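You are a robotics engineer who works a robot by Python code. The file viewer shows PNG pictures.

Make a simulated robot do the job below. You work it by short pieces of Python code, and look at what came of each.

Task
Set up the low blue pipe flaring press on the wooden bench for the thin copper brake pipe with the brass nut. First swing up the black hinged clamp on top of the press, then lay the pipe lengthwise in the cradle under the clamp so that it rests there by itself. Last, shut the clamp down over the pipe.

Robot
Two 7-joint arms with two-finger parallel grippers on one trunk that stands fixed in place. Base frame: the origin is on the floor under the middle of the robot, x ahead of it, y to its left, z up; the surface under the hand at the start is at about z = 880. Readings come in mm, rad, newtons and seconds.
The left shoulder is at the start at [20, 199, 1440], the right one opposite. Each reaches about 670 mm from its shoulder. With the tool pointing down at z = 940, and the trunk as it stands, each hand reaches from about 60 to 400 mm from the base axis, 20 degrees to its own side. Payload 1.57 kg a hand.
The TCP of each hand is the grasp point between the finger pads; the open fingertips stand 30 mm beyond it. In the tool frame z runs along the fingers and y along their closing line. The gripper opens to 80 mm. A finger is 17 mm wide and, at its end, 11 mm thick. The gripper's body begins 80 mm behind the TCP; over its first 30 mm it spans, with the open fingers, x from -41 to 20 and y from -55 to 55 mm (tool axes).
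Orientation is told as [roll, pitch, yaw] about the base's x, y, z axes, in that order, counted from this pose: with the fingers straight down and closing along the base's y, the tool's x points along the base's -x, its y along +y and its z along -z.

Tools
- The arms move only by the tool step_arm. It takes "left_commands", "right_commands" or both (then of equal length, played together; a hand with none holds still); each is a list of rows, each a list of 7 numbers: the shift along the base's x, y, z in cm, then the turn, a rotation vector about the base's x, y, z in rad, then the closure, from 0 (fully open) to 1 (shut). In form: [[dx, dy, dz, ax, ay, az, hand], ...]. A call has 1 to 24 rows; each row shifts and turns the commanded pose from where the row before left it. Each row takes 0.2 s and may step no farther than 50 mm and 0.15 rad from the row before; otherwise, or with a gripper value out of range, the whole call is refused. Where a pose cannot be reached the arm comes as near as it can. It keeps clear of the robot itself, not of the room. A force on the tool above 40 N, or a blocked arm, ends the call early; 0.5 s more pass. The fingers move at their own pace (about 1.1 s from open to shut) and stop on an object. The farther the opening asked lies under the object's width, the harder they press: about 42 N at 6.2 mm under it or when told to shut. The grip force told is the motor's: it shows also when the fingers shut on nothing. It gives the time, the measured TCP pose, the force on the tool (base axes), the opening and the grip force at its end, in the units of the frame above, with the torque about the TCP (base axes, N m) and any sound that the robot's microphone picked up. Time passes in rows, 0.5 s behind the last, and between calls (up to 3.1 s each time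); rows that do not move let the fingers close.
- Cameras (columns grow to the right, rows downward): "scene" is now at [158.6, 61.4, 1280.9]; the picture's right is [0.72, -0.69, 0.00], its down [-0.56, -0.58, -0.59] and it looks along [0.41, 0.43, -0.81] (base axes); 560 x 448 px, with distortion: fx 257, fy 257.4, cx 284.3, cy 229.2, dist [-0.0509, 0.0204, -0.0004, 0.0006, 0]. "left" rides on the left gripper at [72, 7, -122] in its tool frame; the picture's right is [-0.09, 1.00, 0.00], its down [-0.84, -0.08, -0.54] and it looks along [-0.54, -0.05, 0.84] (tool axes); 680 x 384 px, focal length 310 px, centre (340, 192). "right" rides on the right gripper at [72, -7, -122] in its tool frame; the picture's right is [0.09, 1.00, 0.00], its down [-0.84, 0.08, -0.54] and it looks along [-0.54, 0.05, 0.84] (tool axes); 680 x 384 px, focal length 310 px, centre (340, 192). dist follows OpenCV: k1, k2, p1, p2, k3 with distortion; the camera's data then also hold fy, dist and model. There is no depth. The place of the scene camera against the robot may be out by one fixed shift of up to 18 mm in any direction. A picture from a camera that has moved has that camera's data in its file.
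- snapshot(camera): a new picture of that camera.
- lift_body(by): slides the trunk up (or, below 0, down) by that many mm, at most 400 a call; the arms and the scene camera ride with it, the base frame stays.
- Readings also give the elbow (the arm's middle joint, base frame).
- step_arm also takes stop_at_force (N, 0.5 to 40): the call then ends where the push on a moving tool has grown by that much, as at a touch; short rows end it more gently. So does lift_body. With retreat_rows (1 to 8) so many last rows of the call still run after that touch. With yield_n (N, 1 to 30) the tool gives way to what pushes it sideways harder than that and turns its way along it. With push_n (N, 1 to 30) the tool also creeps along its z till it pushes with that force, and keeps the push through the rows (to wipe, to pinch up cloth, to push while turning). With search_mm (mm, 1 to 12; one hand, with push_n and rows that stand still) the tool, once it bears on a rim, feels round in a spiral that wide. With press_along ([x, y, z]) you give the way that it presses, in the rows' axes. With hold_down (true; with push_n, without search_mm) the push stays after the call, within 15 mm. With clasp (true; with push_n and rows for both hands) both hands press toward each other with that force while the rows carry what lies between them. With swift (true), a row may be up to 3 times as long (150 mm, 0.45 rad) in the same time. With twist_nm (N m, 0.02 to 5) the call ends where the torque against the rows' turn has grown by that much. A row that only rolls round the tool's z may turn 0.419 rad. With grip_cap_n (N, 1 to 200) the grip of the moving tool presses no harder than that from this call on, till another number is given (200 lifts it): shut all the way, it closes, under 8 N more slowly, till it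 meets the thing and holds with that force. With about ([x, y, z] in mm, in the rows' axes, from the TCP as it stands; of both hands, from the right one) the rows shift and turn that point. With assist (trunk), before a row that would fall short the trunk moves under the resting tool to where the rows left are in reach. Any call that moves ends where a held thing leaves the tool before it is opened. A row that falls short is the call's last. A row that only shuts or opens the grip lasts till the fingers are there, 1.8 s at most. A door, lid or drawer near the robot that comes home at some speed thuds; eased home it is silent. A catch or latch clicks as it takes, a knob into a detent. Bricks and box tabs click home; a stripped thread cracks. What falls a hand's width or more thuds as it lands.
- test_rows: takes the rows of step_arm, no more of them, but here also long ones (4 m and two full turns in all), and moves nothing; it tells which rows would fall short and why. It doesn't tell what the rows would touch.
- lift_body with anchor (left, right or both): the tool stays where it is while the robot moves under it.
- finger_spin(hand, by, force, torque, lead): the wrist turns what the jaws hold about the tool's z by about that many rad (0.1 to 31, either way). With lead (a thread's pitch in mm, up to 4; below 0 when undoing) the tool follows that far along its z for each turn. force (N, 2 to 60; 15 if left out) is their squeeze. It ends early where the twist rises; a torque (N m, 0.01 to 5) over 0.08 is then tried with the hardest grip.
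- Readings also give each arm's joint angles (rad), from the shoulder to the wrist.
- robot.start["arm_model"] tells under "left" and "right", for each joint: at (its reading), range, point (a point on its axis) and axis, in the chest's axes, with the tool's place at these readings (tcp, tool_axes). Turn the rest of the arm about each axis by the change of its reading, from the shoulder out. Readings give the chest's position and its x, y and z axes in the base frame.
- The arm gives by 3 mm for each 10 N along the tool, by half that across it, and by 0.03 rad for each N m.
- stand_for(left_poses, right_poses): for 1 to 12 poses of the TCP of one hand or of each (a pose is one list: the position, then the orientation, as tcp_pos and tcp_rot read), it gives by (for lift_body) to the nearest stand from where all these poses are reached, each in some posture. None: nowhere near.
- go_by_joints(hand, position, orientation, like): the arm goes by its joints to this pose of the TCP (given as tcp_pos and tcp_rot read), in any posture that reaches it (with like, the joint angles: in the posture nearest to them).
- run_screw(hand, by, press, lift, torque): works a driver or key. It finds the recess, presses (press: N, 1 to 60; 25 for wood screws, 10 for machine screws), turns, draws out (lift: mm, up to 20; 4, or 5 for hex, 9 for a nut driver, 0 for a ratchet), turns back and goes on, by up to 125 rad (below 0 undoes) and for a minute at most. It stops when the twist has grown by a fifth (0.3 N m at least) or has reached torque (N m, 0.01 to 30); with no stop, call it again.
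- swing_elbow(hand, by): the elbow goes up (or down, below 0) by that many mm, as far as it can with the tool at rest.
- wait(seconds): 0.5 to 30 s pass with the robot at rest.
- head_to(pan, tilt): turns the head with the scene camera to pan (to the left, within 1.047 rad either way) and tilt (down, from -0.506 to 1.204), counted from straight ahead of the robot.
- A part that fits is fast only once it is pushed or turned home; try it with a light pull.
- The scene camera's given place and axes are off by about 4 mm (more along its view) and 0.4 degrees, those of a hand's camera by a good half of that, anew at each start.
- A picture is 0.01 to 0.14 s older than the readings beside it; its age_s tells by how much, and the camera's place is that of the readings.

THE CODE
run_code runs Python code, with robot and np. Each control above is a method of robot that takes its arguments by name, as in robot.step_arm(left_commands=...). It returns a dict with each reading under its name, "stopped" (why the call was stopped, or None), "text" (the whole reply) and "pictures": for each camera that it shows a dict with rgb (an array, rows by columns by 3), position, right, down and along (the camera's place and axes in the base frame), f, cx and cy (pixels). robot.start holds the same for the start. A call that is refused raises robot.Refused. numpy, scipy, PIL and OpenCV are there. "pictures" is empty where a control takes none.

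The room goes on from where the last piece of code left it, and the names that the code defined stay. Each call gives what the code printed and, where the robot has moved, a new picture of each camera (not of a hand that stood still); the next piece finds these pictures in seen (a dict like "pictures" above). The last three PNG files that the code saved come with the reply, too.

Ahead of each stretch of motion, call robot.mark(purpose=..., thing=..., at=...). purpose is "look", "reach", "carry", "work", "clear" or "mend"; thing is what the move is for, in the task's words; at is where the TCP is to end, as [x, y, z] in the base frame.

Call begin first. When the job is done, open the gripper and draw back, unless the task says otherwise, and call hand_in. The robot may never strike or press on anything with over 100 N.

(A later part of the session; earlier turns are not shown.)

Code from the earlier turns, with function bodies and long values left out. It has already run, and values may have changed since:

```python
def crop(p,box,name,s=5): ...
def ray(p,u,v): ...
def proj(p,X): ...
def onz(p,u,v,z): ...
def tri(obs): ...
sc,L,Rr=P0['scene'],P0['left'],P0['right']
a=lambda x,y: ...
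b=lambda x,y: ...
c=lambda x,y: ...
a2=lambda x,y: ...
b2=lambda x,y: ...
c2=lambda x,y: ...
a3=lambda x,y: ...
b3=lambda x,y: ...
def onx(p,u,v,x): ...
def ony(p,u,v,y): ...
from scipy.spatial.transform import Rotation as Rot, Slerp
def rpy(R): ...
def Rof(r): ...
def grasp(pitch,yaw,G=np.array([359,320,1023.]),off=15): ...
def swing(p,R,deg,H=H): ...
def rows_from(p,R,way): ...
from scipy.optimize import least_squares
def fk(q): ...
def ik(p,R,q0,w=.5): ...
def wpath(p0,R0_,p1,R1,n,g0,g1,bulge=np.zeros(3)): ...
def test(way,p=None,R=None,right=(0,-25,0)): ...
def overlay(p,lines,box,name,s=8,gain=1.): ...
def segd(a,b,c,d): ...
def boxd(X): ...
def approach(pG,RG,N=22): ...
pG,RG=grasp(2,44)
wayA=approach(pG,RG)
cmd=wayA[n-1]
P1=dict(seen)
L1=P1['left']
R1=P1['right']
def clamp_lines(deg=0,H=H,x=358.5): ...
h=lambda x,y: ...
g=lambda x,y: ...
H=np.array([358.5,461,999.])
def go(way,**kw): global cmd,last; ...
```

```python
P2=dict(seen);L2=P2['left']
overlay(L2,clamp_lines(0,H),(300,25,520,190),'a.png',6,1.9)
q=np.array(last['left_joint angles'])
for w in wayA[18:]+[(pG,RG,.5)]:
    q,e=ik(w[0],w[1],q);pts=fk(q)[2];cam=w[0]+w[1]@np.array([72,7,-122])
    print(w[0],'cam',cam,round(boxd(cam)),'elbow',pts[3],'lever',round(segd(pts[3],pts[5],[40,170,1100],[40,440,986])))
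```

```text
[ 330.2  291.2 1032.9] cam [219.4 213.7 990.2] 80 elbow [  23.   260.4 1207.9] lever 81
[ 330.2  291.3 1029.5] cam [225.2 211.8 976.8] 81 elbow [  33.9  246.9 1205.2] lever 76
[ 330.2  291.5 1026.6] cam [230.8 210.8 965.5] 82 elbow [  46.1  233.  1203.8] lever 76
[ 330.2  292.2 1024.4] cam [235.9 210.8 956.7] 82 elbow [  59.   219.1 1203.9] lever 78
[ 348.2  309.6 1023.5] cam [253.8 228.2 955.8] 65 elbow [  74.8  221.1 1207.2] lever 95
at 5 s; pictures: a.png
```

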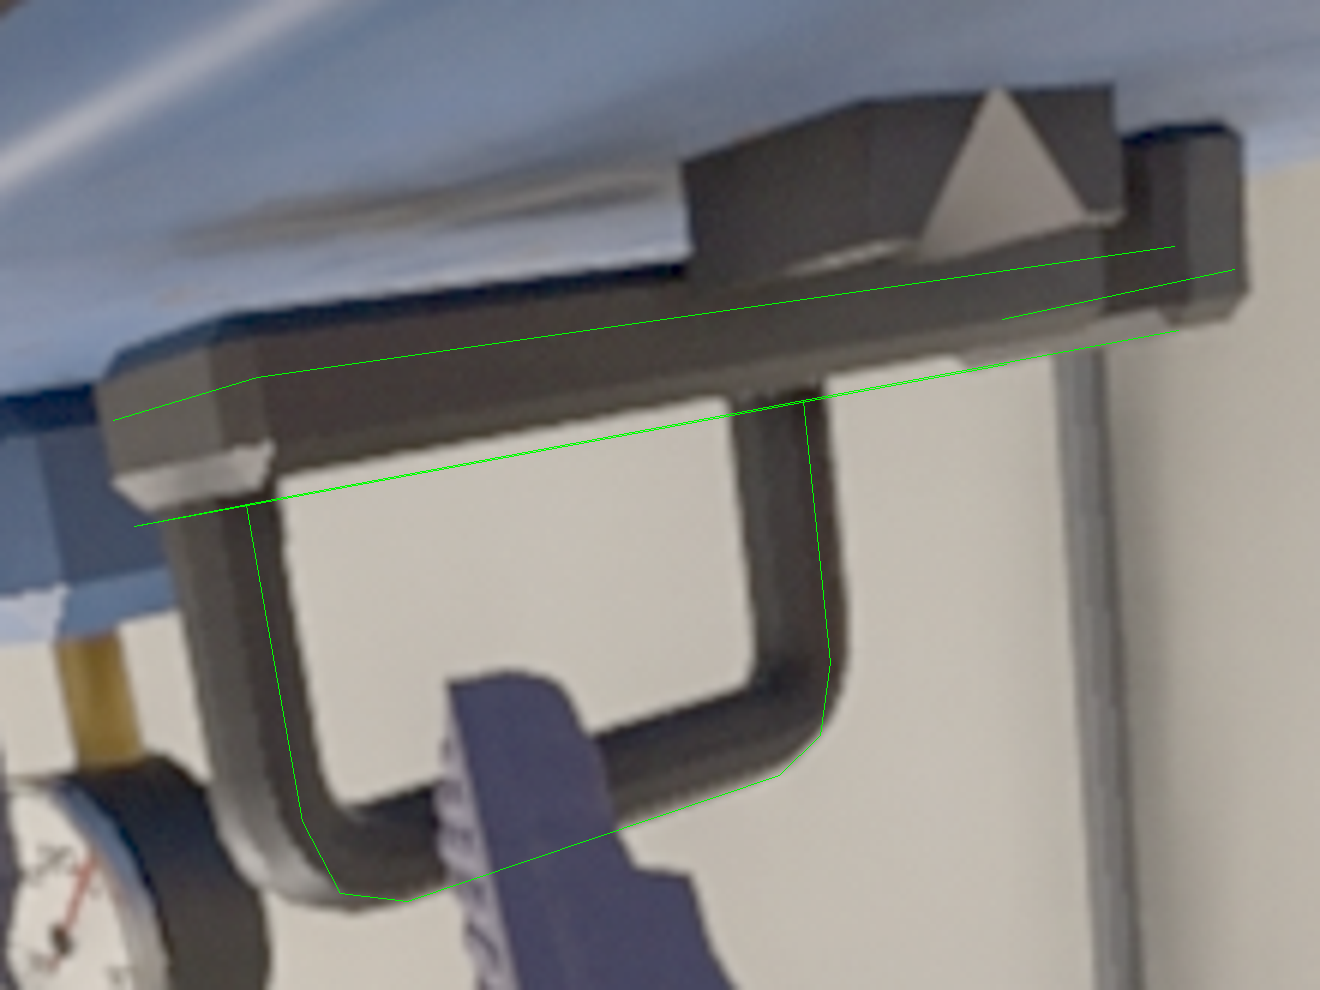

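```python
c3=lambda x,y:(Rr,560+x/9-.5,60+y/9-.5)
l1=lambda x,y:(L1,315+x/7-.5,120+y/7-.5)
l2=lambda x,y:(L2,300+x/6-.5,25+y/6-.5)
v1=lambda x,y:(L1,380+x/11-.5,y/11-.5)
for pp,nm in((sc,'s'),(L,'l'),(Rr,'r'),(L1,'l'),(R1,'r'),(L2,'l')): pp['cam']=nm
F={'A':[l1(500,88),l2(868,100),a3(405,715),c3(582,140),b3(398,85)],
'B':[l2(682,163),c3(490,305)],
'C':[l1(805,70),l2(1113,86),b3(622,68)],
'D':[l2(1122,215),a3(228,520),c3(950,190),b3(640,88)],
'E':[l1(510,132),l2(880,240),c3(650,157),a3(385,650),b3(398,105)],
'spot1':[a(548,657),b(272,444),c(662,157),(L1,341.5,89.5)],
'spot2':[a(943,378),b(352,907),c(390,795),l1(303,708)],
'spotback':[a(395,210),(L,494,151.5),(L1,555.5,158)],
'V1a':[v1(147,222),a(306,672)],
'V1b':[v1(113,768),a(422,600),c(878,103)],
'V1c':[v1(803,228),a(220,562),b(580,235)],
'V1d':[v1(712,785),a(332,500),b(576,376)],
'nut':[g(553,938),b2(393,866),c2(277,856),(R1,482,119.5),a2(697,228)],
'tip':[g(616,1045),c2(260,1008),(R1,475.5,137.5),a2(773,132)],
'tail':[g(100,92),b2(133,110),a2(146,870)],
'hingefoot1':[h(400,238),l2(1182,142)],'hingetop1':[h(515,376),l2(1190,305)],'hingetop2':[h(716,368),l2(1249,292)],'hingefoot2':[h(598,226),l2(1242,140)],
}
def adj(p,d):
    q=dict(p);M=np.array([p['right'],p['down'],p['along']]).T
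    M2=M@Rot.from_rotvec(d[3:]).as_matrix()
    q['position']=p['position']+M@d[:3];q['right'],q['down'],q['along']=M2.T;return q
def bundle(F,extra=None):
    names=list(F);X0=np.array([tri(F[n])[0] for n in names])
    sig={'s':[7,7,8,.007,.007,.007],'l':[2,2,2.5,.004,.004,.004],'r':[2,2,2.5,.004,.004,.004]}
    def f(x):
        D={k:x[6*i:6*i+6] for i,k in enumerate('slr')};X=x[18:].reshape(-1,3);res=[D[k]/sig[k] for k in D]
        for n,Xi in zip(names,X):
            for p,u,v in F[n]: res.append((proj(adj(p,D[p['cam']]),Xi)-[u,v])/.7)
        if extra: res+=extra(D,dict(zip(names,X)))
        return np.concatenate(res)
    r=least_squares(f,np.r_[np.zeros(18),X0.ravel()],loss='soft_l1',x_scale='jac')
    return {k:r.x[6*i:6*i+6] for i,k in enumerate('slr')},dict(zip(names,r.x[18:].reshape(-1,3))),r
def extra(D,X):
    zs=np.array([X[n][2] for n in('A','B','C','spot1','spot2','spotback','V1a','V1b')]);return [(zs-zs.mean())/.3]
D,X,r_=bundle(F,extra)
for k in D: print(k,D[k][:3],np.degrees(D[k][3:]).round(2).tolist())
for n in X: print(n,X[n],[round(float(np.linalg.norm(proj(adj(p,D[p['cam']]),X[n])-[u,v])),1) for p,u,v in F[n]])
pc,Rc=np.array(last['left_tcp_pos']),Rof(last['left_tcp_rot']);w=last['left_grip_width']/2
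fl=[[pc+Rc@np.array(v) for v in([8.5,s*(w+11),30],[8.5,s*w,30],[-8.5,s*w,30])] for s in(1,-1)]
overlay(adj(L2,D['l']),clamp_lines(0,H)+fl,(260,25,520,210),'a.png',5,1.9)
```

```text
s [ 2.2  0.7 13.9] [0.28, -0.12, -0.24]
l [ 0.1 -0.6 -1.9] [-0.06, 0.07, 0.11]
r [-0.8 -0.4  0.9] [0.03, -0.2, -0.0]
A [324.3 369.7 980.1] [0.5, 0.4, 0.2, 0.2, 0.1]
B [345.8 369.7 980.1] [0.3, 0.3]
C [324.6 409.1 980.1] [0.1, 0.1, 0.3]
D [324.3 409.  992.2] [0.3, 0.4, 0.3, 0.8]
E [323.7 368.9 992. ] [0.6, 0.3, 0.4, 0.3, 0.4]
spot1 [282.6 330.5 980.1] [0.2, 0.2, 0.5, 0.4]
spot2 [435.  343.4 980.1] [0.2, 0.3, 0.2, 0.2]
spotback [365.6 541.8 980.1] [0.5, 0.4, 0.1]
V1a [234.  369.5 980.1] [0.0, 0.0]
V1b [268.7 369.6 980.2] [0.4, 0.8, 0.6]
V1c [234.6 409.4 990.5] [0.2, 0.2, 0.3]
V1d [268.6 409.2 991.6] [0.1, 0.0, 0.1]
nut [418.7  68.1 887.6] [0.4, 0.8, 0.2, 0.1, 0.3]
tip [449.5  68.6 886.5] [0.1, 0.1, 0.2, 0.1]
tail [249.8  67.8 882.7] [0.4, 0.8, 0.0]
hingefoot1 [344.6 457.5 982.6] [0.0, 0.0]
hingetop1 [ 344.   457.  1001.7] [0.8, 0.5]
hingetop2 [ 343.9  470.2 1001.4] [0.2, 0.1]
hingefoot2 [344.3 470.8 983.1] [0.0, 0.0]
at 5 s; pictures: a.png
```

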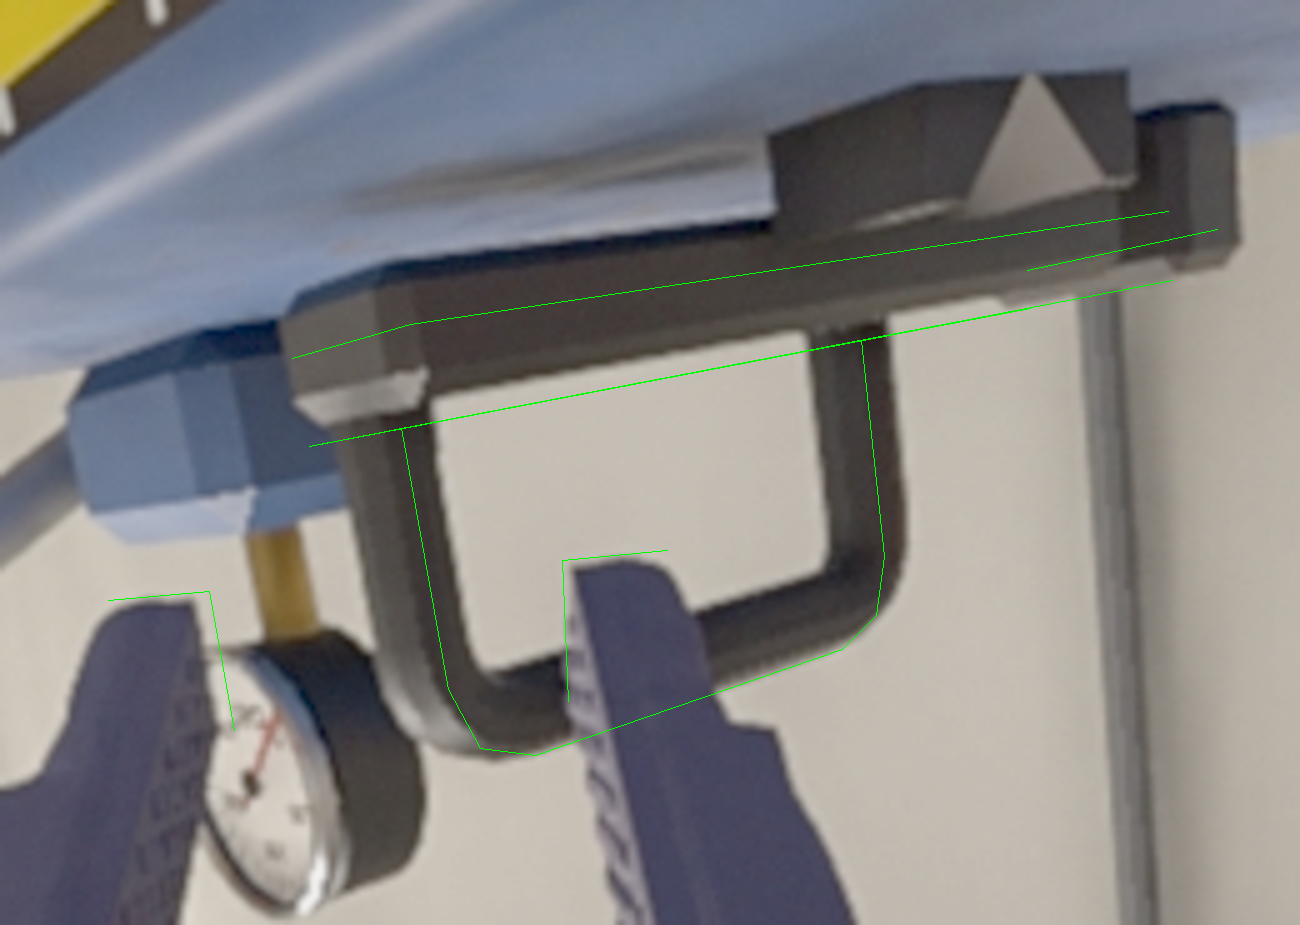

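```python
def A_(o): return (adj(o[0],D[o[0]['cam']]),o[1],o[2])
def plane(o1,o2):
    o,d1=ray(*A_(o1));_,d2=ray(*A_(o2));n=np.cross(d1,d2);n/=np.linalg.norm(n);return n,n@o
pls=[plane(l2(226,530),l2(263,770)),plane(a3(830,630),a3(815,460)),plane(l1(137,450),l1(143,570))]
for z in(1010,1020,1030):
    print(z,np.linalg.lstsq(np.array([n[:2] for n,_ in pls]),np.array([d-n[2]*z for n,d in pls]),rcond=None)[:2])
print('bar',[onx(*A_(l2(*uv)),348) for uv in [(250,345),(272,445),(690,290),(700,375)]],onx(*A_(l2(280,477)),351))
print('handle',[onx(*A_(l2(*uv)),360) for uv in [(680,712),(700,800)]])
H=np.array([360,463.8,995.5])
def clamp_lines(deg=0,H=H,x=360):
    Q=Rot.from_euler('x',-deg,degrees=True).as_matrix()
    hd=[[x,319,1002],[x,319,1031],[x,322,1038],[x,330,1041],[x,388,1041],[x,396,1038],[x,399,1031],[x,399,1002]]
    bar=[[x-12,455,1002],[x-12,314,1002],[x+12,314,1002],[x+12,455,1002]]
    low=[[x-12,455,990],[x-12,314,990],[x+12,314,990]]
    return [[H+Q@(np.array(v)-H) for v in l] for l in (hd,bar,low)]+[[H-[16,0,0],H+[16,0,0]]]
overlay(adj(L2,D['l']),clamp_lines(0,H),(300,25,520,190),'a.png',5,1.9)
overlay(adj(L1,D['l']),clamp_lines(0,H),(315,120,515,230),'b.png',5,1.9)
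overlay(adj(sc,D['s']),clamp_lines(0,H),(195,115,285,185),'c.png',10,1.6)
```

```text
1010 (array([361.8, 319.4]), array([0.1]))
1020 (array([361.8, 319.2]), array([0.4]))
1030 (array([361.7, 319.1]), array([0.7]))
bar [array([348. , 315.6, 991.2]), array([348. , 316.1, 999.7]), array([348. , 371.1, 991.6]), array([ 348. ,  371.1, 1000. ])] [ 351.   318.6 1002.4]
handle [array([ 360. ,  374.9, 1035.4]), array([ 360. ,  376.4, 1046. ])]
at 5 s; pictures: a.png, b.png, c.png
```

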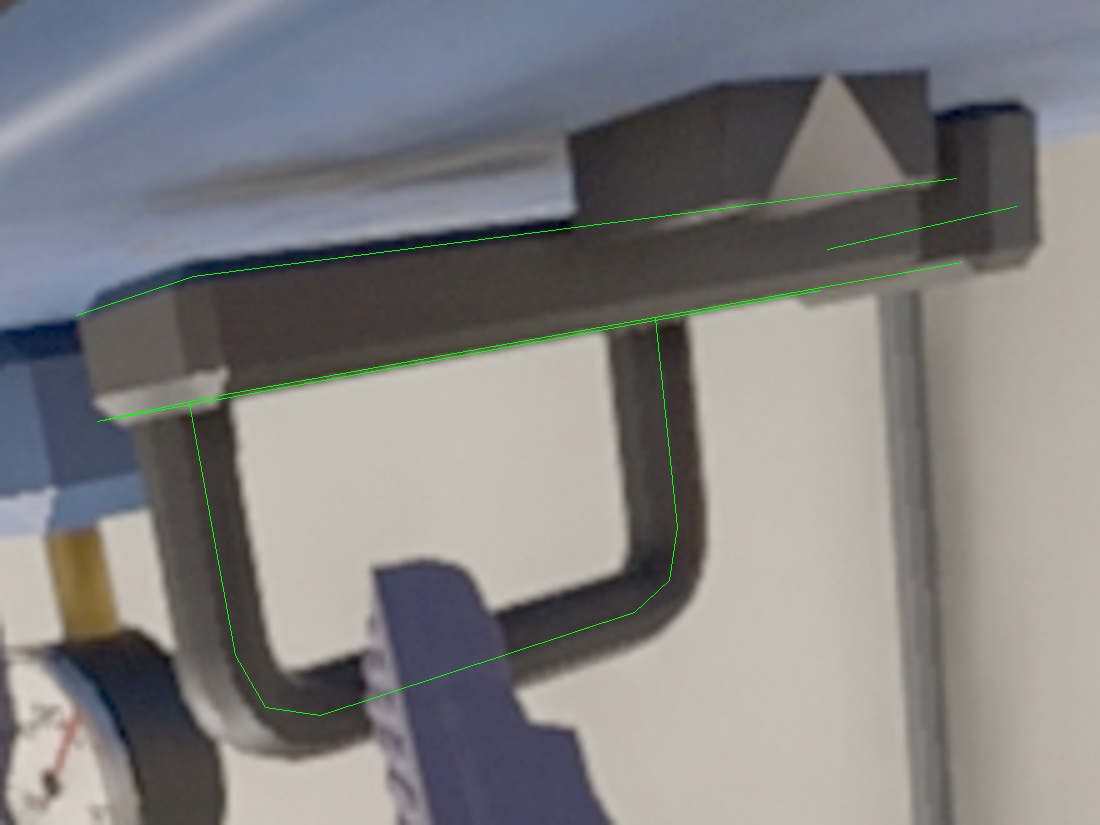

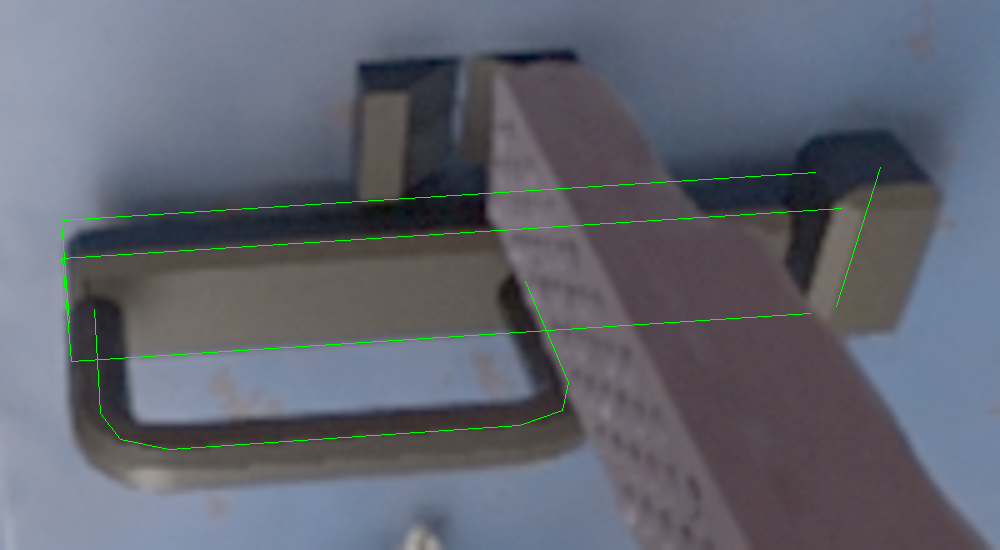

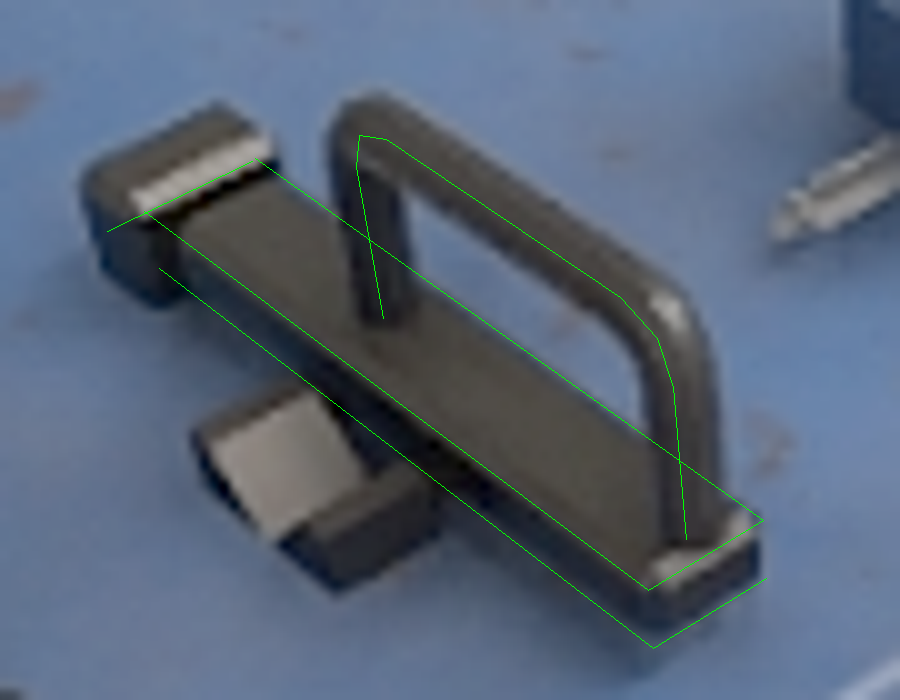

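```python
H=np.array([361.5,463.8,995.5])
GP=np.array([361.5,319.2,1019.])
pG,RG=grasp(2,44,GP,14)
pre=pG-25*RG[:,2]
sl=Slerp([0,1],Rot.from_matrix([cmd[1],RG]))
way=[(pre+[-1,0,11],sl(.3).as_matrix(),.55),(pre+[1,1,5],sl(.58).as_matrix(),.55),(pG-19*RG[:,2]+[0,0,1.5],sl(.83).as_matrix(),.55),(pG-11*RG[:,2],RG,.55),(pG-4*RG[:,2],RG,.55),(pG,RG,.55)]
print(test(way+[(*swing(pG,RG,t,H),1) for t in range(10,111,10)],cmd[0],cmd[1],None))
robot.mark(purpose='reach',thing='black hinged clamp',at=[float(v) for v in pG])
go(way,stop_at_force=10);
```

```text
left hand would fall short: row 17 (row 17: the arm is stretched; short by 4.0 mm and 0.017 rad; the last pose is in reach with the trunk moved by -50.0 mm; with assist the robot looks for a place from which the rows are in reach)
stopped: None | aim [ 351.4  309.5 1019.5] [-0.0, -1.536, 0.768]
time: 7.0
left_tcp_pos: [351.5, 309.8, 1019.9]
left_tcp_rot: [-0.046, -1.531, 0.815]
left_wrist_force: [0.0, 0.2, 0.3]
left_ft_torque: [0.01, 0.0, 0.04]
left_grip_width: 37.7
left_gripper_force: 0.1
left_joint angles: [0.173, 0.143, -0.735, 0.679, -1.463, -1.319, 2.424]
left_elbow: [80.5, 216.4, 1205.8]
left joints allow a turn about the tool's z of: [5.411, -0.524]
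chest position: [0.2, -0.1, 1441.0]
at 7 s; pictures: scene, left
```

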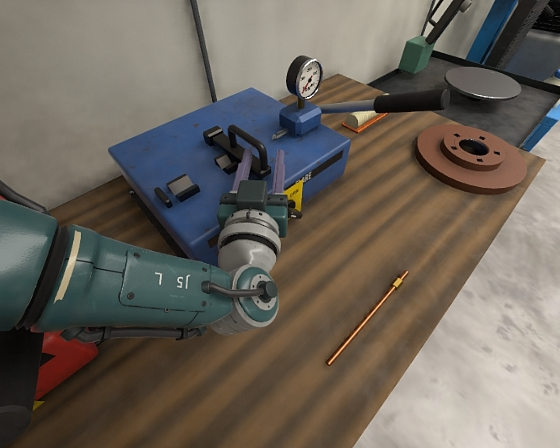

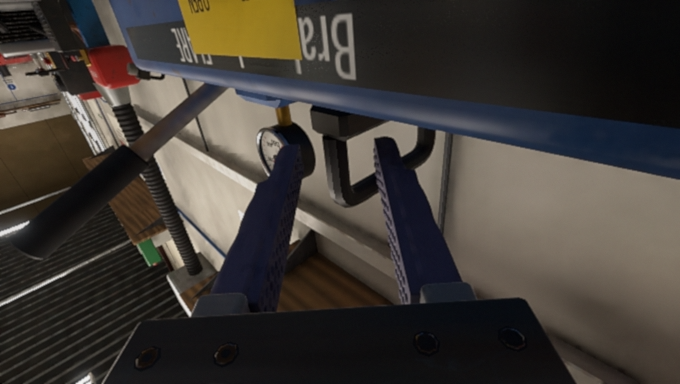

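```python
robot.mark(purpose='work',thing='black hinged clamp',at=[float(v) for v in swing(pG,RG,100,H)[0]])
go([(pG,RG,1)],grip_cap_n=20)
if 6<last['left_grip_width']<14:
    go([(*swing(pG,RG,t,H),1) for t in (2,5,10,15,20,25,30,35)],stop_at_force=18)
```

```text
stopped: None | aim [ 351.4  309.5 1019.5] [-0.0, -1.536, 0.768]
time: 8.9
left_tcp_pos: [351.5, 310.0, 1020.2]
left_tcp_rot: [-0.034, -1.532, 0.803]
left_wrist_force: [0.2, 0.4, 0.6]
left_mean force: [-0.11, 0.04, -0.04]
left_ft_torque: [0.01, 0.01, 0.06]
left_grip_width: 11.9
left_gripper_force: 17.5
left_joint angles: [0.18, 0.138, -0.737, 0.661, -1.464, -1.319, 2.433]
left_elbow: [83.4, 213.4, 1207.3]
left joints allow a turn about the tool's z of: [5.411, -0.524]
chest position: [0.2, -0.1, 1441.0]
stopped: stopped in row 3 (left hand): the force on the tool changed by as much as was asked; the commanded pose now lies on the row's line, as far along as the tool got | aim [ 351.4  351.1 1103.7] [-0.768, -0.935, 1.528]
time: 10.2
left_tcp_pos: [353.2, 310.5, 1021.9]
left_tcp_rot: [-0.224, -1.48, 0.984]
left_wrist_force: [0.5, -2.3, -5.1]
left_ft_torque: [0.29, 0.19, -0.07]
left_grip_width: 12.0
left_gripper_force: 17.8
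left_joint angles: [0.112, 0.201, -0.709, 0.862, -1.414, -1.276, 2.33]
left_elbow: [66.0, 228.9, 1205.3]
left joints allow a turn about the tool's z of: [5.411, -0.698]
chest position: [-0.0, -0.4, 1441.1]
stopped in row 3 (left hand): the force on the tool changed by as much as was asked; the commanded pose now lies on the row's line, as far along as the tool got
at 10 s; pictures: scene, left
```

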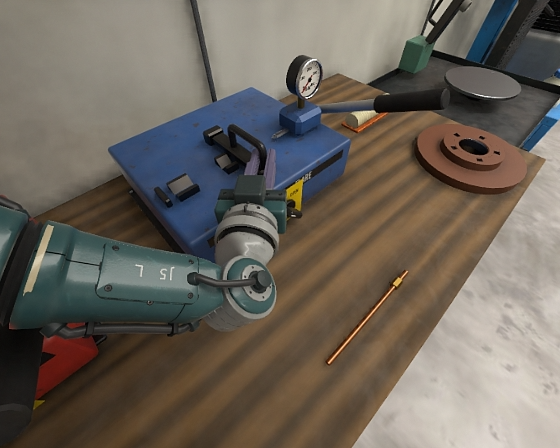

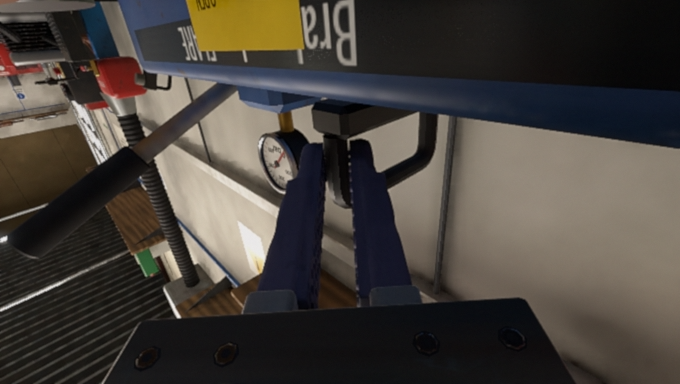

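```python
P3=dict(seen)
def cur(): return np.array(last['left_tcp_pos']),Rof(last['left_tcp_rot'])
pc,Rc=cur()
print(np.degrees(Rot.from_matrix(Rc@RG.T).as_rotvec()),pc+14*Rc[:,2])
overlay(adj(P3['left'],D['l']),clamp_lines(0,H,361.5),(280,80,460,230),'a.png',6,2.0)
overlay(adj(P3['scene'],D['s']),clamp_lines(0,H,361.5),(195,115,295,195),'b.png',10,1.6)
overlay(L2,[],(300,25,520,130),'c.png',6,2.4)
```

```text
[-3.   1.4 -0.4] [ 363.3  320.1 1020.7]
at 10 s; pictures: a.png, b.png, c.png
```

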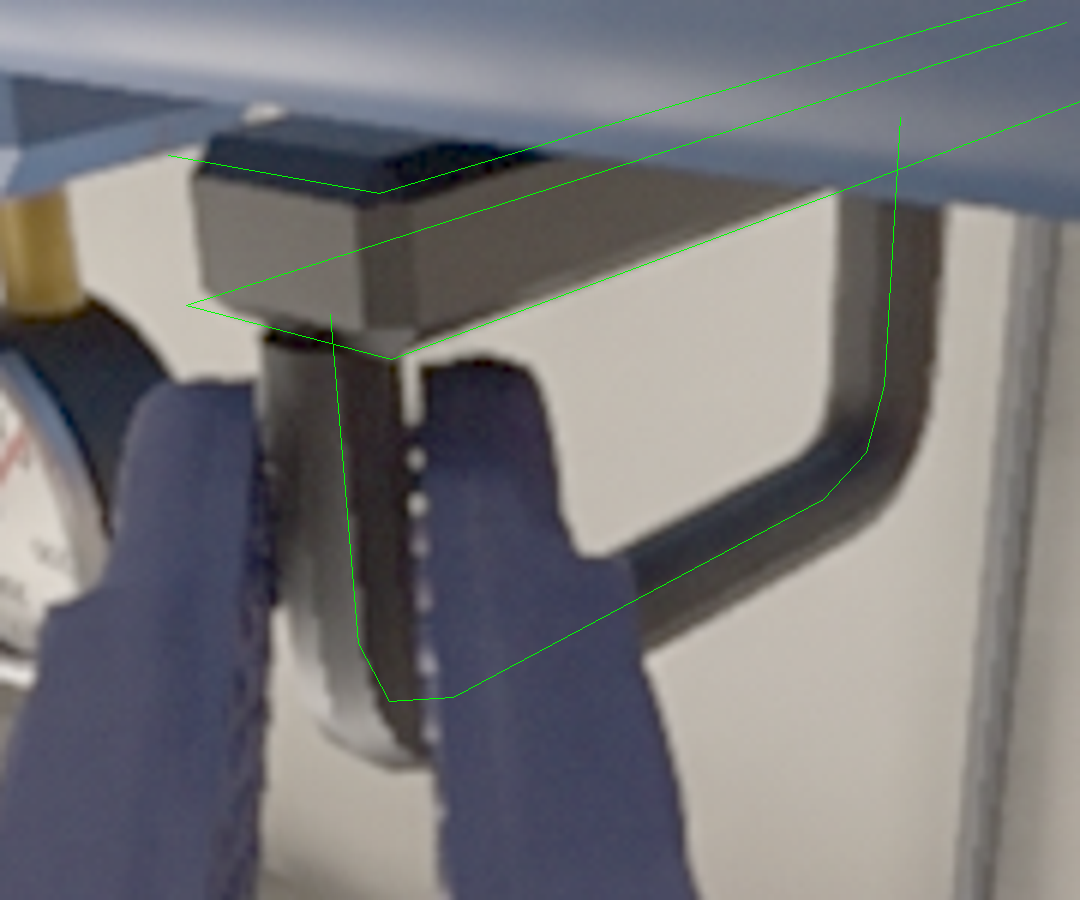

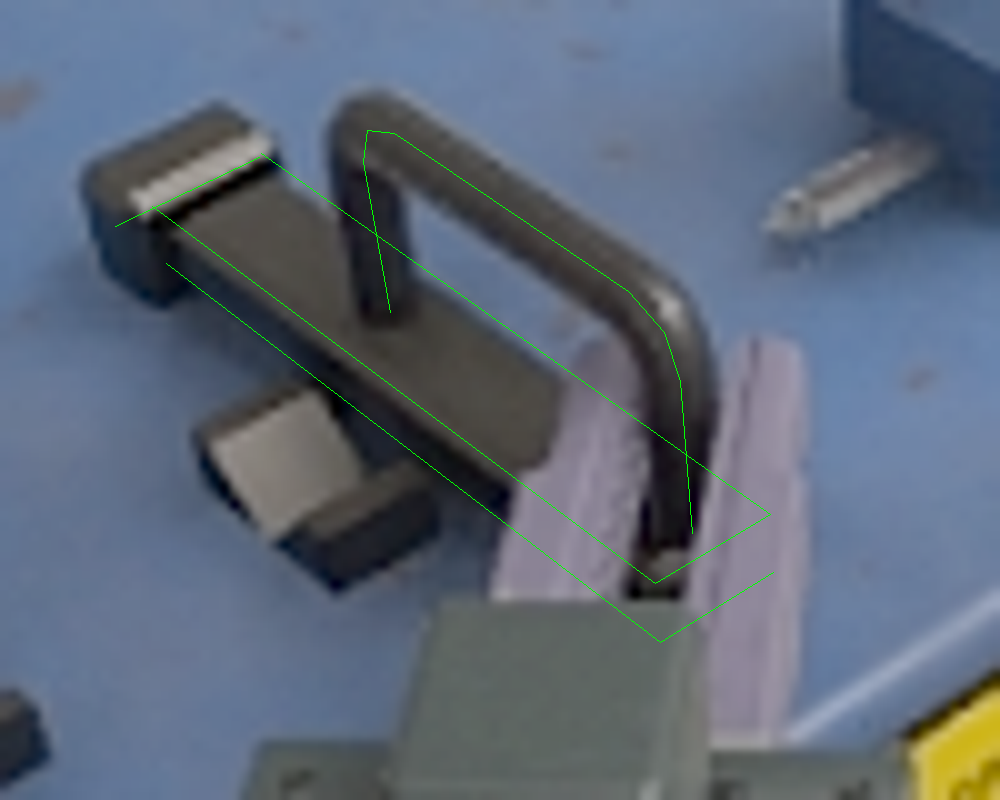

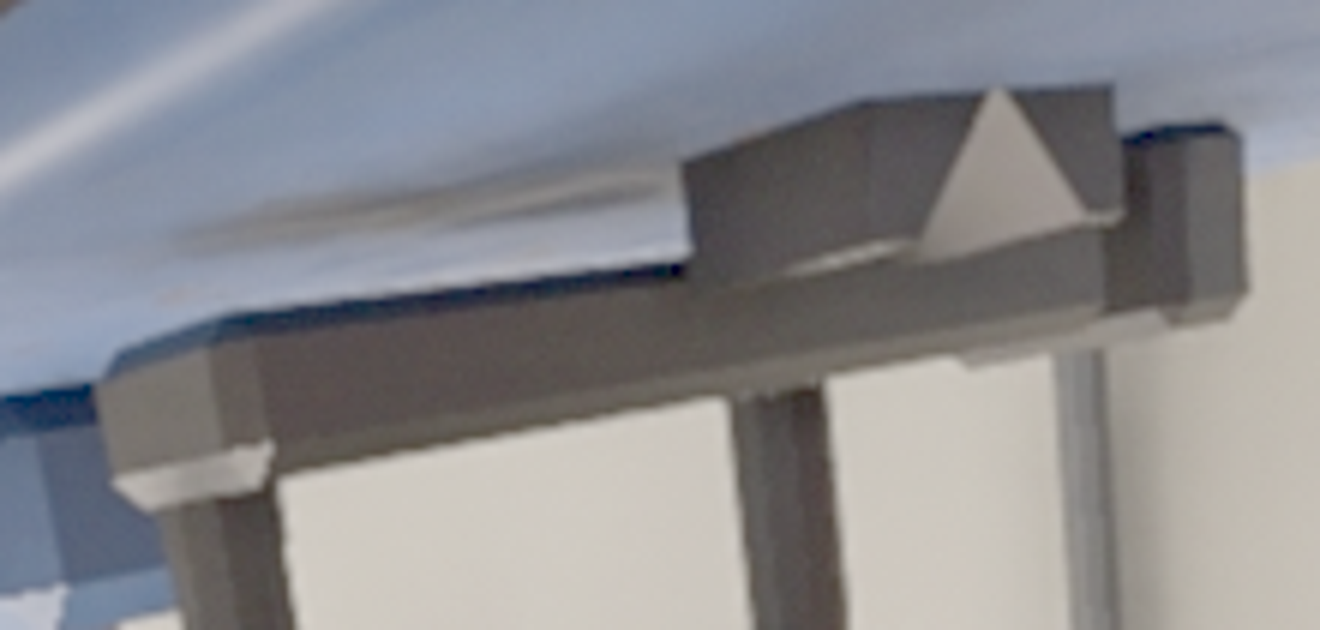

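```python
def resync(g):
    global cmd
    pc,Rc=cur();Fv=np.array(last['left_wrist_force']);T=np.array(last['left_ft_torque'])
    cmd=(pc-.15*Fv-.15*(Fv@Rc[:,2])*Rc[:,2],Rot.from_rotvec(-.03*T).as_matrix()@Rc,g)
resync(1)
sl=Slerp([0,1],Rot.from_matrix([cmd[1],swing(pG,RG,5,H)[1]]))
p5=swing(pG,RG,5,H)[0]
way=[(cmd[0],cmd[1],1)]+[(cmd[0]+(p5-cmd[0])*s,sl(s).as_matrix(),1) for s in (.17,.34,.5,.67,.84,1)]+[(*swing(pG,RG,t,H),1) for t in (6,8,10)]
robot.mark(purpose='work',thing='black hinged clamp',at=[float(v) for v in swing(pG,RG,100,H)[0]])
go(way,stop_at_force=28,grip_cap_n=40);
```

```text
stopped: None | aim [ 351.4  316.  1045.9] [-0.679, -1.37, 1.444]
time: 12.9
left_tcp_pos: [351.7, 315.3, 1043.9]
left_tcp_rot: [-0.64, -1.362, 1.405]
left_wrist_force: [4.6, -0.1, -8.7]
left_ft_torque: [-0.22, 0.38, 0.0]
left_grip_width: 11.5
left_gripper_force: 41.8
left_joint angles: [-0.005, 0.312, -0.634, 1.239, -1.281, -1.23, 2.176]
left_elbow: [39.6, 258.1, 1211.2]
left joints allow a turn about the tool's z of: [5.411, -0.698]
chest position: [0.3, -0.3, 1441.0]
at 13 s; pictures: scene, left
```

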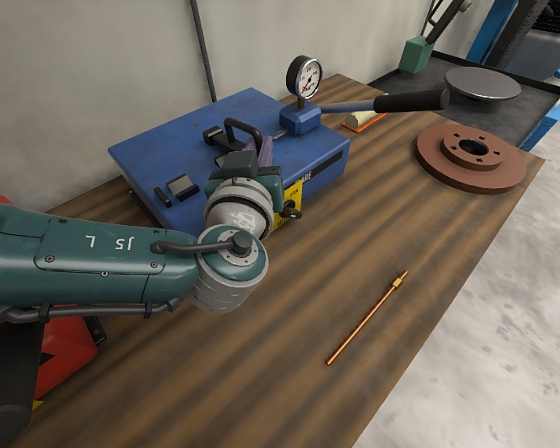

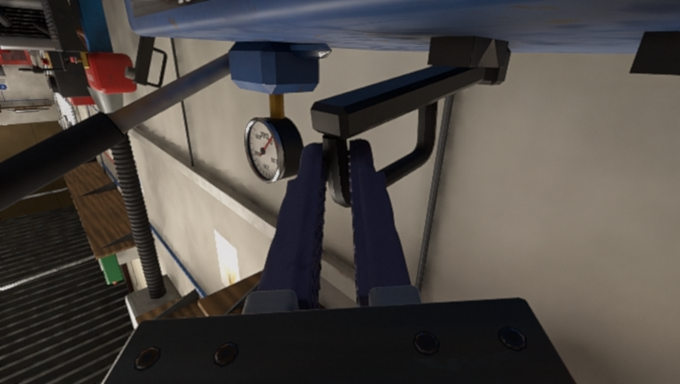

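```python
P4=dict(seen)
pG2=pG+[.8,0,0]
go([(*swing(pG2,RG,t,H),1) for t in range(15,56,5)],stop_at_force=20)
def rt(t):
    Fv=np.array(last['left_wrist_force']);q=swing(GP,RG,t,H)[0]-H;q[0]=0;q/=np.linalg.norm(q);tg=np.cross([-1,0,0],q)
    pc,Rc=cur();M=np.array(last['left_ft_torque'])+np.cross((pc-H)/1000,Fv)
    print('radial',round(Fv@q,1),'tangential(opening +)',round(Fv@tg,1),'x',Fv[0],'moment about hinge (closing +)',round(M[0],2),'turn',np.degrees(Rot.from_matrix(Rc@RG.T).as_rotvec()))
rt(55)
```

```text
stopped: stopped in row 7 (left hand): the force on the tool changed by as much as was asked; the commanded pose now lies on the row's line, as far along as the tool got | aim [ 352.2  394.9 1135.7] [-0.786, -0.586, 1.541]
time: 16.9
left_tcp_pos: [351.6, 363.1, 1109.6]
left_tcp_rot: [-0.773, -0.835, 1.547]
left_wrist_force: [2.6, 4.2, -7.0]
left_ft_torque: [-0.61, -0.11, 0.02]
left_grip_width: 11.6
left_gripper_force: 41.9
left_joint angles: [-0.239, 0.637, -0.262, 1.963, -0.51, -1.101, 1.92]
left_elbow: [-3.1, 336.7, 1242.4]
left joints allow a turn about the tool's z of: [5.76, -2.094]
chest position: [-0.4, 0.0, 1440.9]
stopped in row 7 (left hand): the force on the tool changed by as much as was asked; the commanded pose now lies on the row's line, as far along as the tool got
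radial -8.1 tangential(opening +) 0.7 x 2.6 moment about hinge (closing +) -0.38 turn [-40.7  -0.2   0.8]
at 17 s; pictures: scene, left
```

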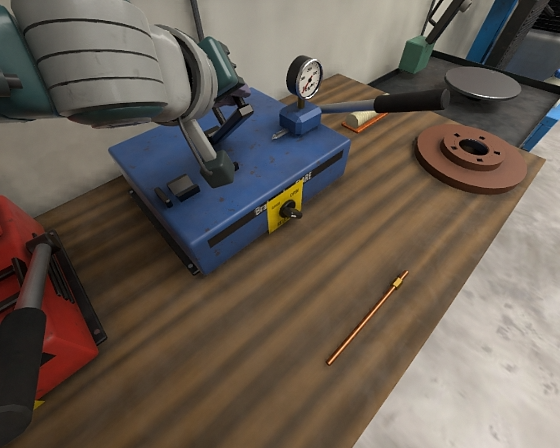

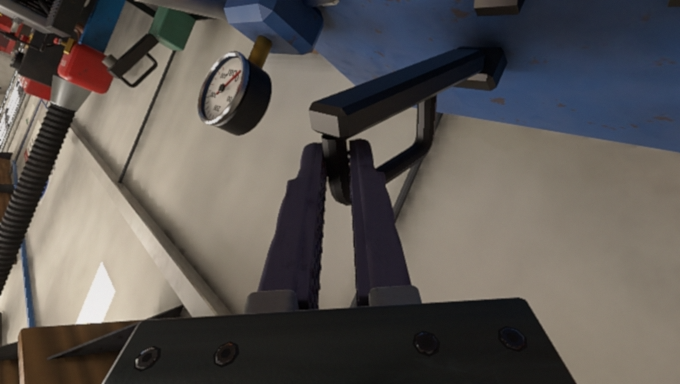

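```python
P5=dict(seen)
pA,RA=np.array([351.7,315.3,1043.9]),Rof([-0.64,-1.362,1.405]);pB,RB=cur()
Q=RB@RA.T;print(np.degrees(Rot.from_matrix(Q).as_rotvec()),np.degrees(Rot.from_matrix(RA@RG.T).as_rotvec()))
gA,gB=pA+14*RA[:,2],pB+14*RB[:,2];print(gA,gB,np.linalg.norm((gA-H)[1:]),np.linalg.norm((gB-H)[1:]),np.linalg.norm((GP-H)[1:]))
th=Rot.from_matrix(Q).as_rotvec()[0];Q2=np.array([[np.cos(th),-np.sin(th)],[np.sin(th),np.cos(th)]])
print('axis',np.linalg.solve(np.eye(2)-Q2,gB[1:]-Q2@gA[1:]))
rt(41)
overlay(adj(P4['left'],D['l']),[],(295,25,525,215),'a.png',6,2.0)
overlay(adj(P5['left'],D['l']),[],(295,25,525,215),'b.png',6,2.0)
```

```text
[-30.3  -0.6   1.1] [-10.4   0.5  -0. ]
[ 361.8  324.8 1041.6] [ 361.5  370.3 1102.9] 146.47928569847616 142.38145103039272 146.49713307775005
axis [460.6 988.2]
radial -8.1 tangential(opening +) -1.2 x 2.6 moment about hinge (closing +) -0.38 turn [-40.7  -0.2   0.8]
at 17 s; pictures: a.png, b.png
```

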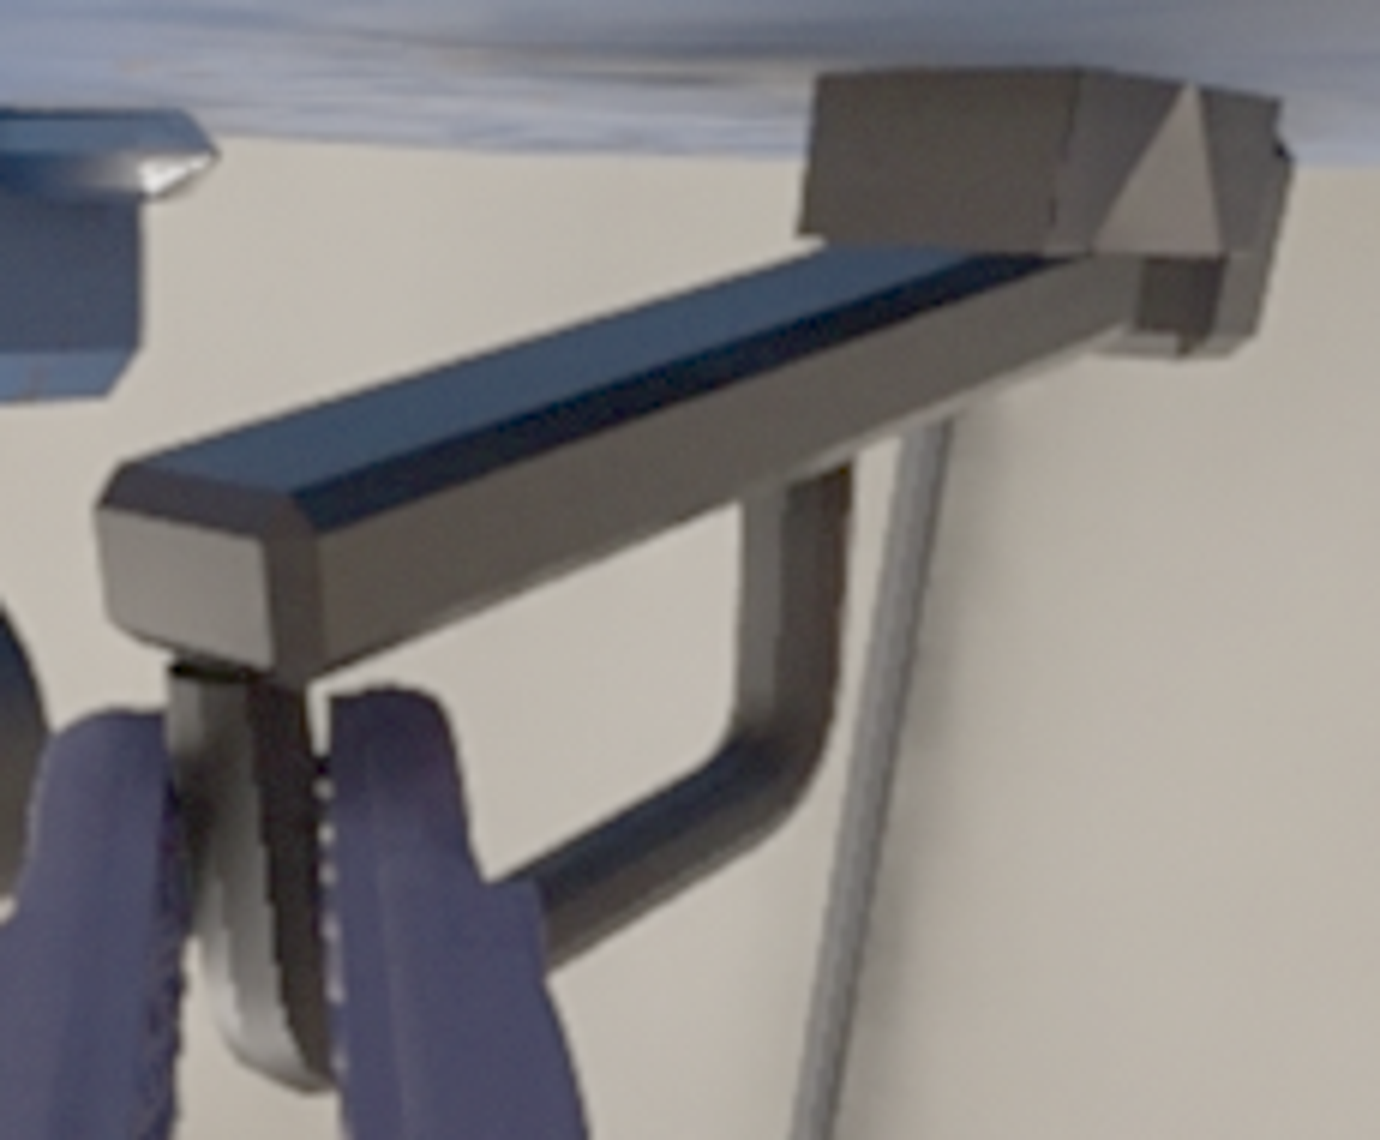

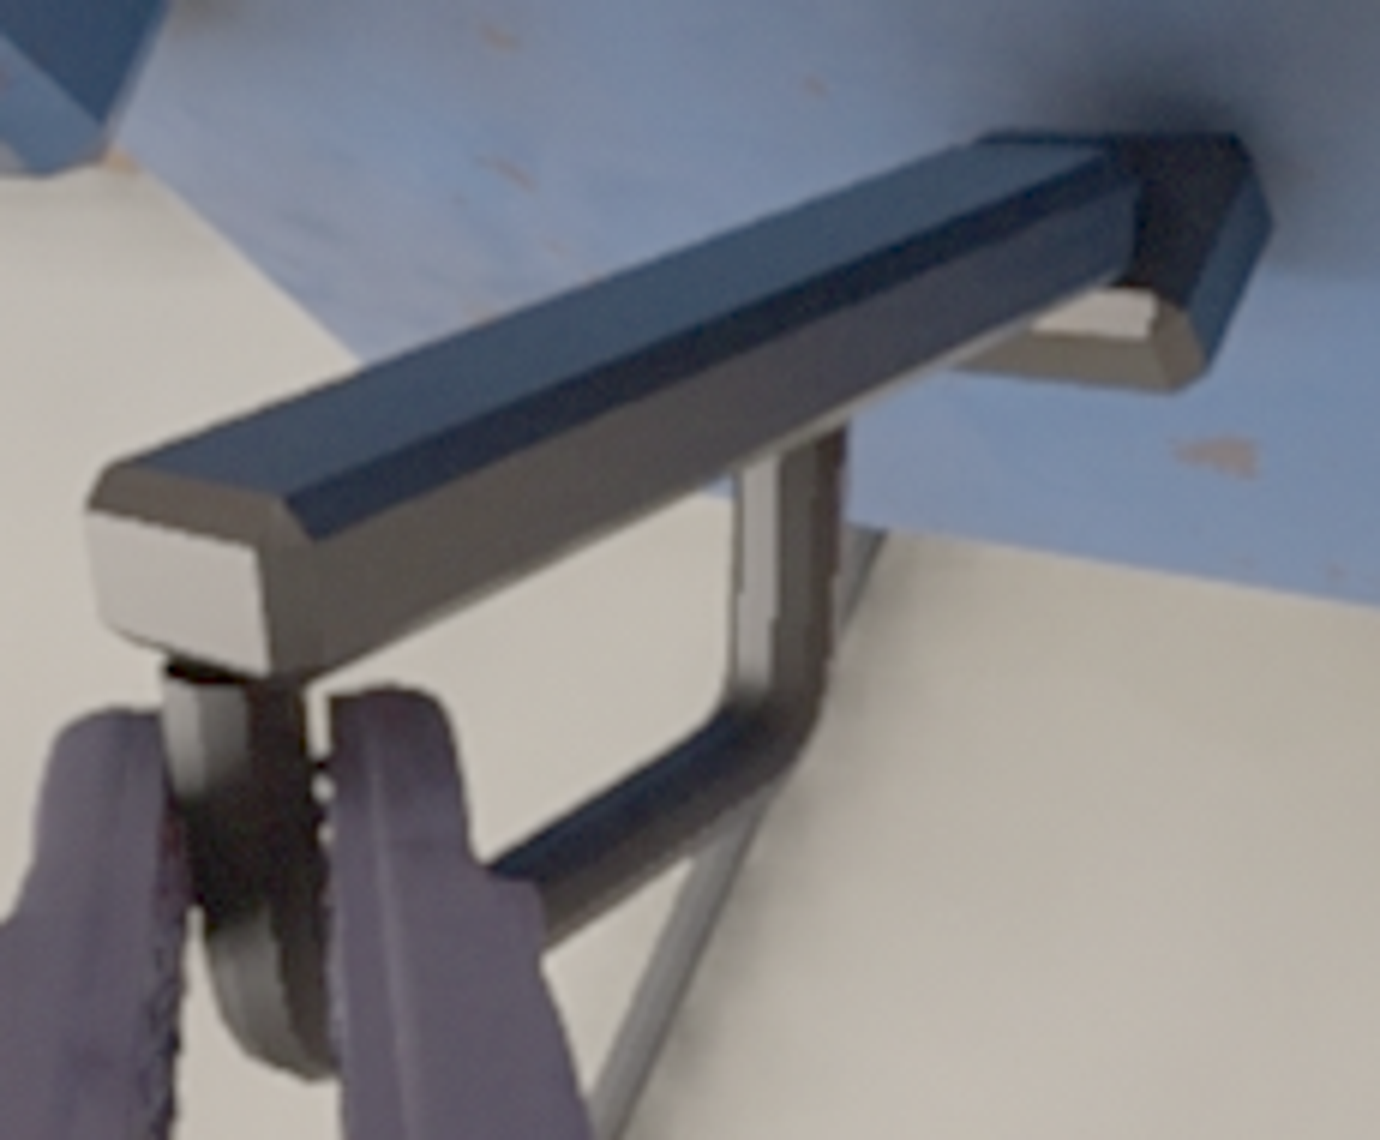

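```python
def mk(P,x0,y0,s):
    p=adj(P,D['l']);return lambda x,y:(p,x0+x/s-.5,y0+y/s-.5)
k2,k3,k4,k5=mk(L2,300,25,6),mk(P3['left'],280,80,6),mk(P4['left'],295,25,6),mk(P5['left'],295,25,6)
OB={'e1':[(0,k2(97,383)),(0,k3(192,177)),(1,k4(97,510)),(2,k5(86,511))],
'e2':[(0,k2(208,348)),(0,k3(355,206)),(1,k4(262,541)),(2,k5(255,548))],
'e3':[(0,k2(222,452)),(0,k3(364,328)),(1,k4(273,668)),(2,k5(270,675))],
'e4':[(0,k2(113,480)),(0,k3(203,288)),(1,k4(107,622)),(2,k5(101,622))],
's1':[(0,k2(255,340)),(0,k3(412,199)),(1,k4(317,533)),(2,k5(314,540))],
'hr':[(0,k2(748,675)),(0,k3(820,440)),(1,k4(728,742)),(2,k5(722,705))]}
X0={'e1':[371,314,991],'e2':[352,314,991],'e3':[352,314,1000],'e4':[371,314,1000],'s1':[349,317,991],'hr':[361,392,1034]}
def fith(OB,angs):
    names=list(OB);na=len(angs)
    def f(x):
        Hh=np.array([361.5,x[0],x[1]]);an=np.r_[0,x[2:2+na]];Xs=x[2+na:].reshape(-1,3);res=[]
        for n,Xi in zip(names,Xs):
            res.append((Xi-X0[n])/2.5)
            for i,(p,u,v) in OB[n]: res.append((proj(p,swing(Xi,RG,an[i],Hh)[0])-[u,v])/(.5 if n!='hr' else 1))
        return np.concatenate(res)
    r=least_squares(f,np.r_[463,995,angs,np.ravel([X0[n] for n in names])]);C=np.linalg.inv(r.jac.T@r.jac)
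    print(r.x[:2+na],np.sqrt(np.diag(C))[:2+na],r.cost);print(r.x[2+na:].reshape(-1,3));return r.x
fith(OB,[10,41]);
```

```text
[440.7 999.7  10.2  45.8] [1.3 0.5 0.1 0.5] 91.56388321875535
[[ 370.2  313.1  990.8]
 [ 352.3  313.7  990.9]
 [ 351.3  312.5  999.6]
 [ 370.7  312.9  999.7]
 [ 349.9  317.   990.9]
 [ 361.9  386.5 1034.8]]
at 17 s; pictures: none, as the robot has not moved
```

```python
def line_on(k,uvs,x=349.3):
    Pp=np.array([onx(*k(*uv),x) for uv in uvs])[:,1:];d=Pp[-1]-Pp[0];d/=np.linalg.norm(d);return Pp,d
for nm,k,lo,up in [('L2',k2,[(255,340),(690,287)],[(272,445),(1100,312)]),('P4',k4,[(317,533),(1090,258)],[(325,665),(1135,315)]),('P5',k5,[(314,540),(1137,178)],[(322,675),(1130,265)])]:
    for uv in(lo,up):
        Pp,d=line_on(k,uv);print(nm,Pp.round(1).tolist(),round(np.degrees(np.arctan2(-d[1],d[0])),1))
for nm,k in(('P4',P4),('P5',P5)):
    p=adj(k['left'],D['l']);print(nm,{n:((proj(p,X[n])+.5-[295,25])*6).round().tolist() for n in('A','B','C','hingefoot1','hingefoot2','hingetop1','hingetop2','spotback')})
overlay(P5['left'],[],(440,30,520,110),'a.png',12,2.6)
```

```text
L2 [[317.2, 990.8], [372.6, 991.2]] -0.5
L2 [[317.1, 999.6], [445.4, 1000.6]] -0.4
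P4 [[315.2, 1012.6], [428.2, 994.1]] 9.3
P4 [[316.6, 1022.0], [442.2, 999.9]] 10.0
P5 [[348.1, 1082.3], [442.1, 995.8]] 42.6
P5 [[354.4, 1089.9], [449.1, 1001.8]] 42.9
P4 {'A': [1111.0, 59.0], 'B': [847.0, 66.0], 'C': [1306.0, 94.0], 'hingefoot1': [1270.0, 149.0], 'hingefoot2': [1316.0, 159.0], 'hingetop1': [1233.0, 333.0], 'hingetop2': [1278.0, 329.0], 'spotback': [1343.0, 156.0]}
P5 {'A': [1342.0, -631.0], 'B': [1042.0, -563.0], 'C': [1408.0, -208.0], 'hingefoot1': [1259.0, 150.0], 'hingefoot2': [1281.0, 221.0], 'hingetop1': [1194.0, 305.0], 'hingetop2': [1220.0, 363.0], 'spotback': [1226.0, 456.0]}
at 17 s; pictures: a.png
```

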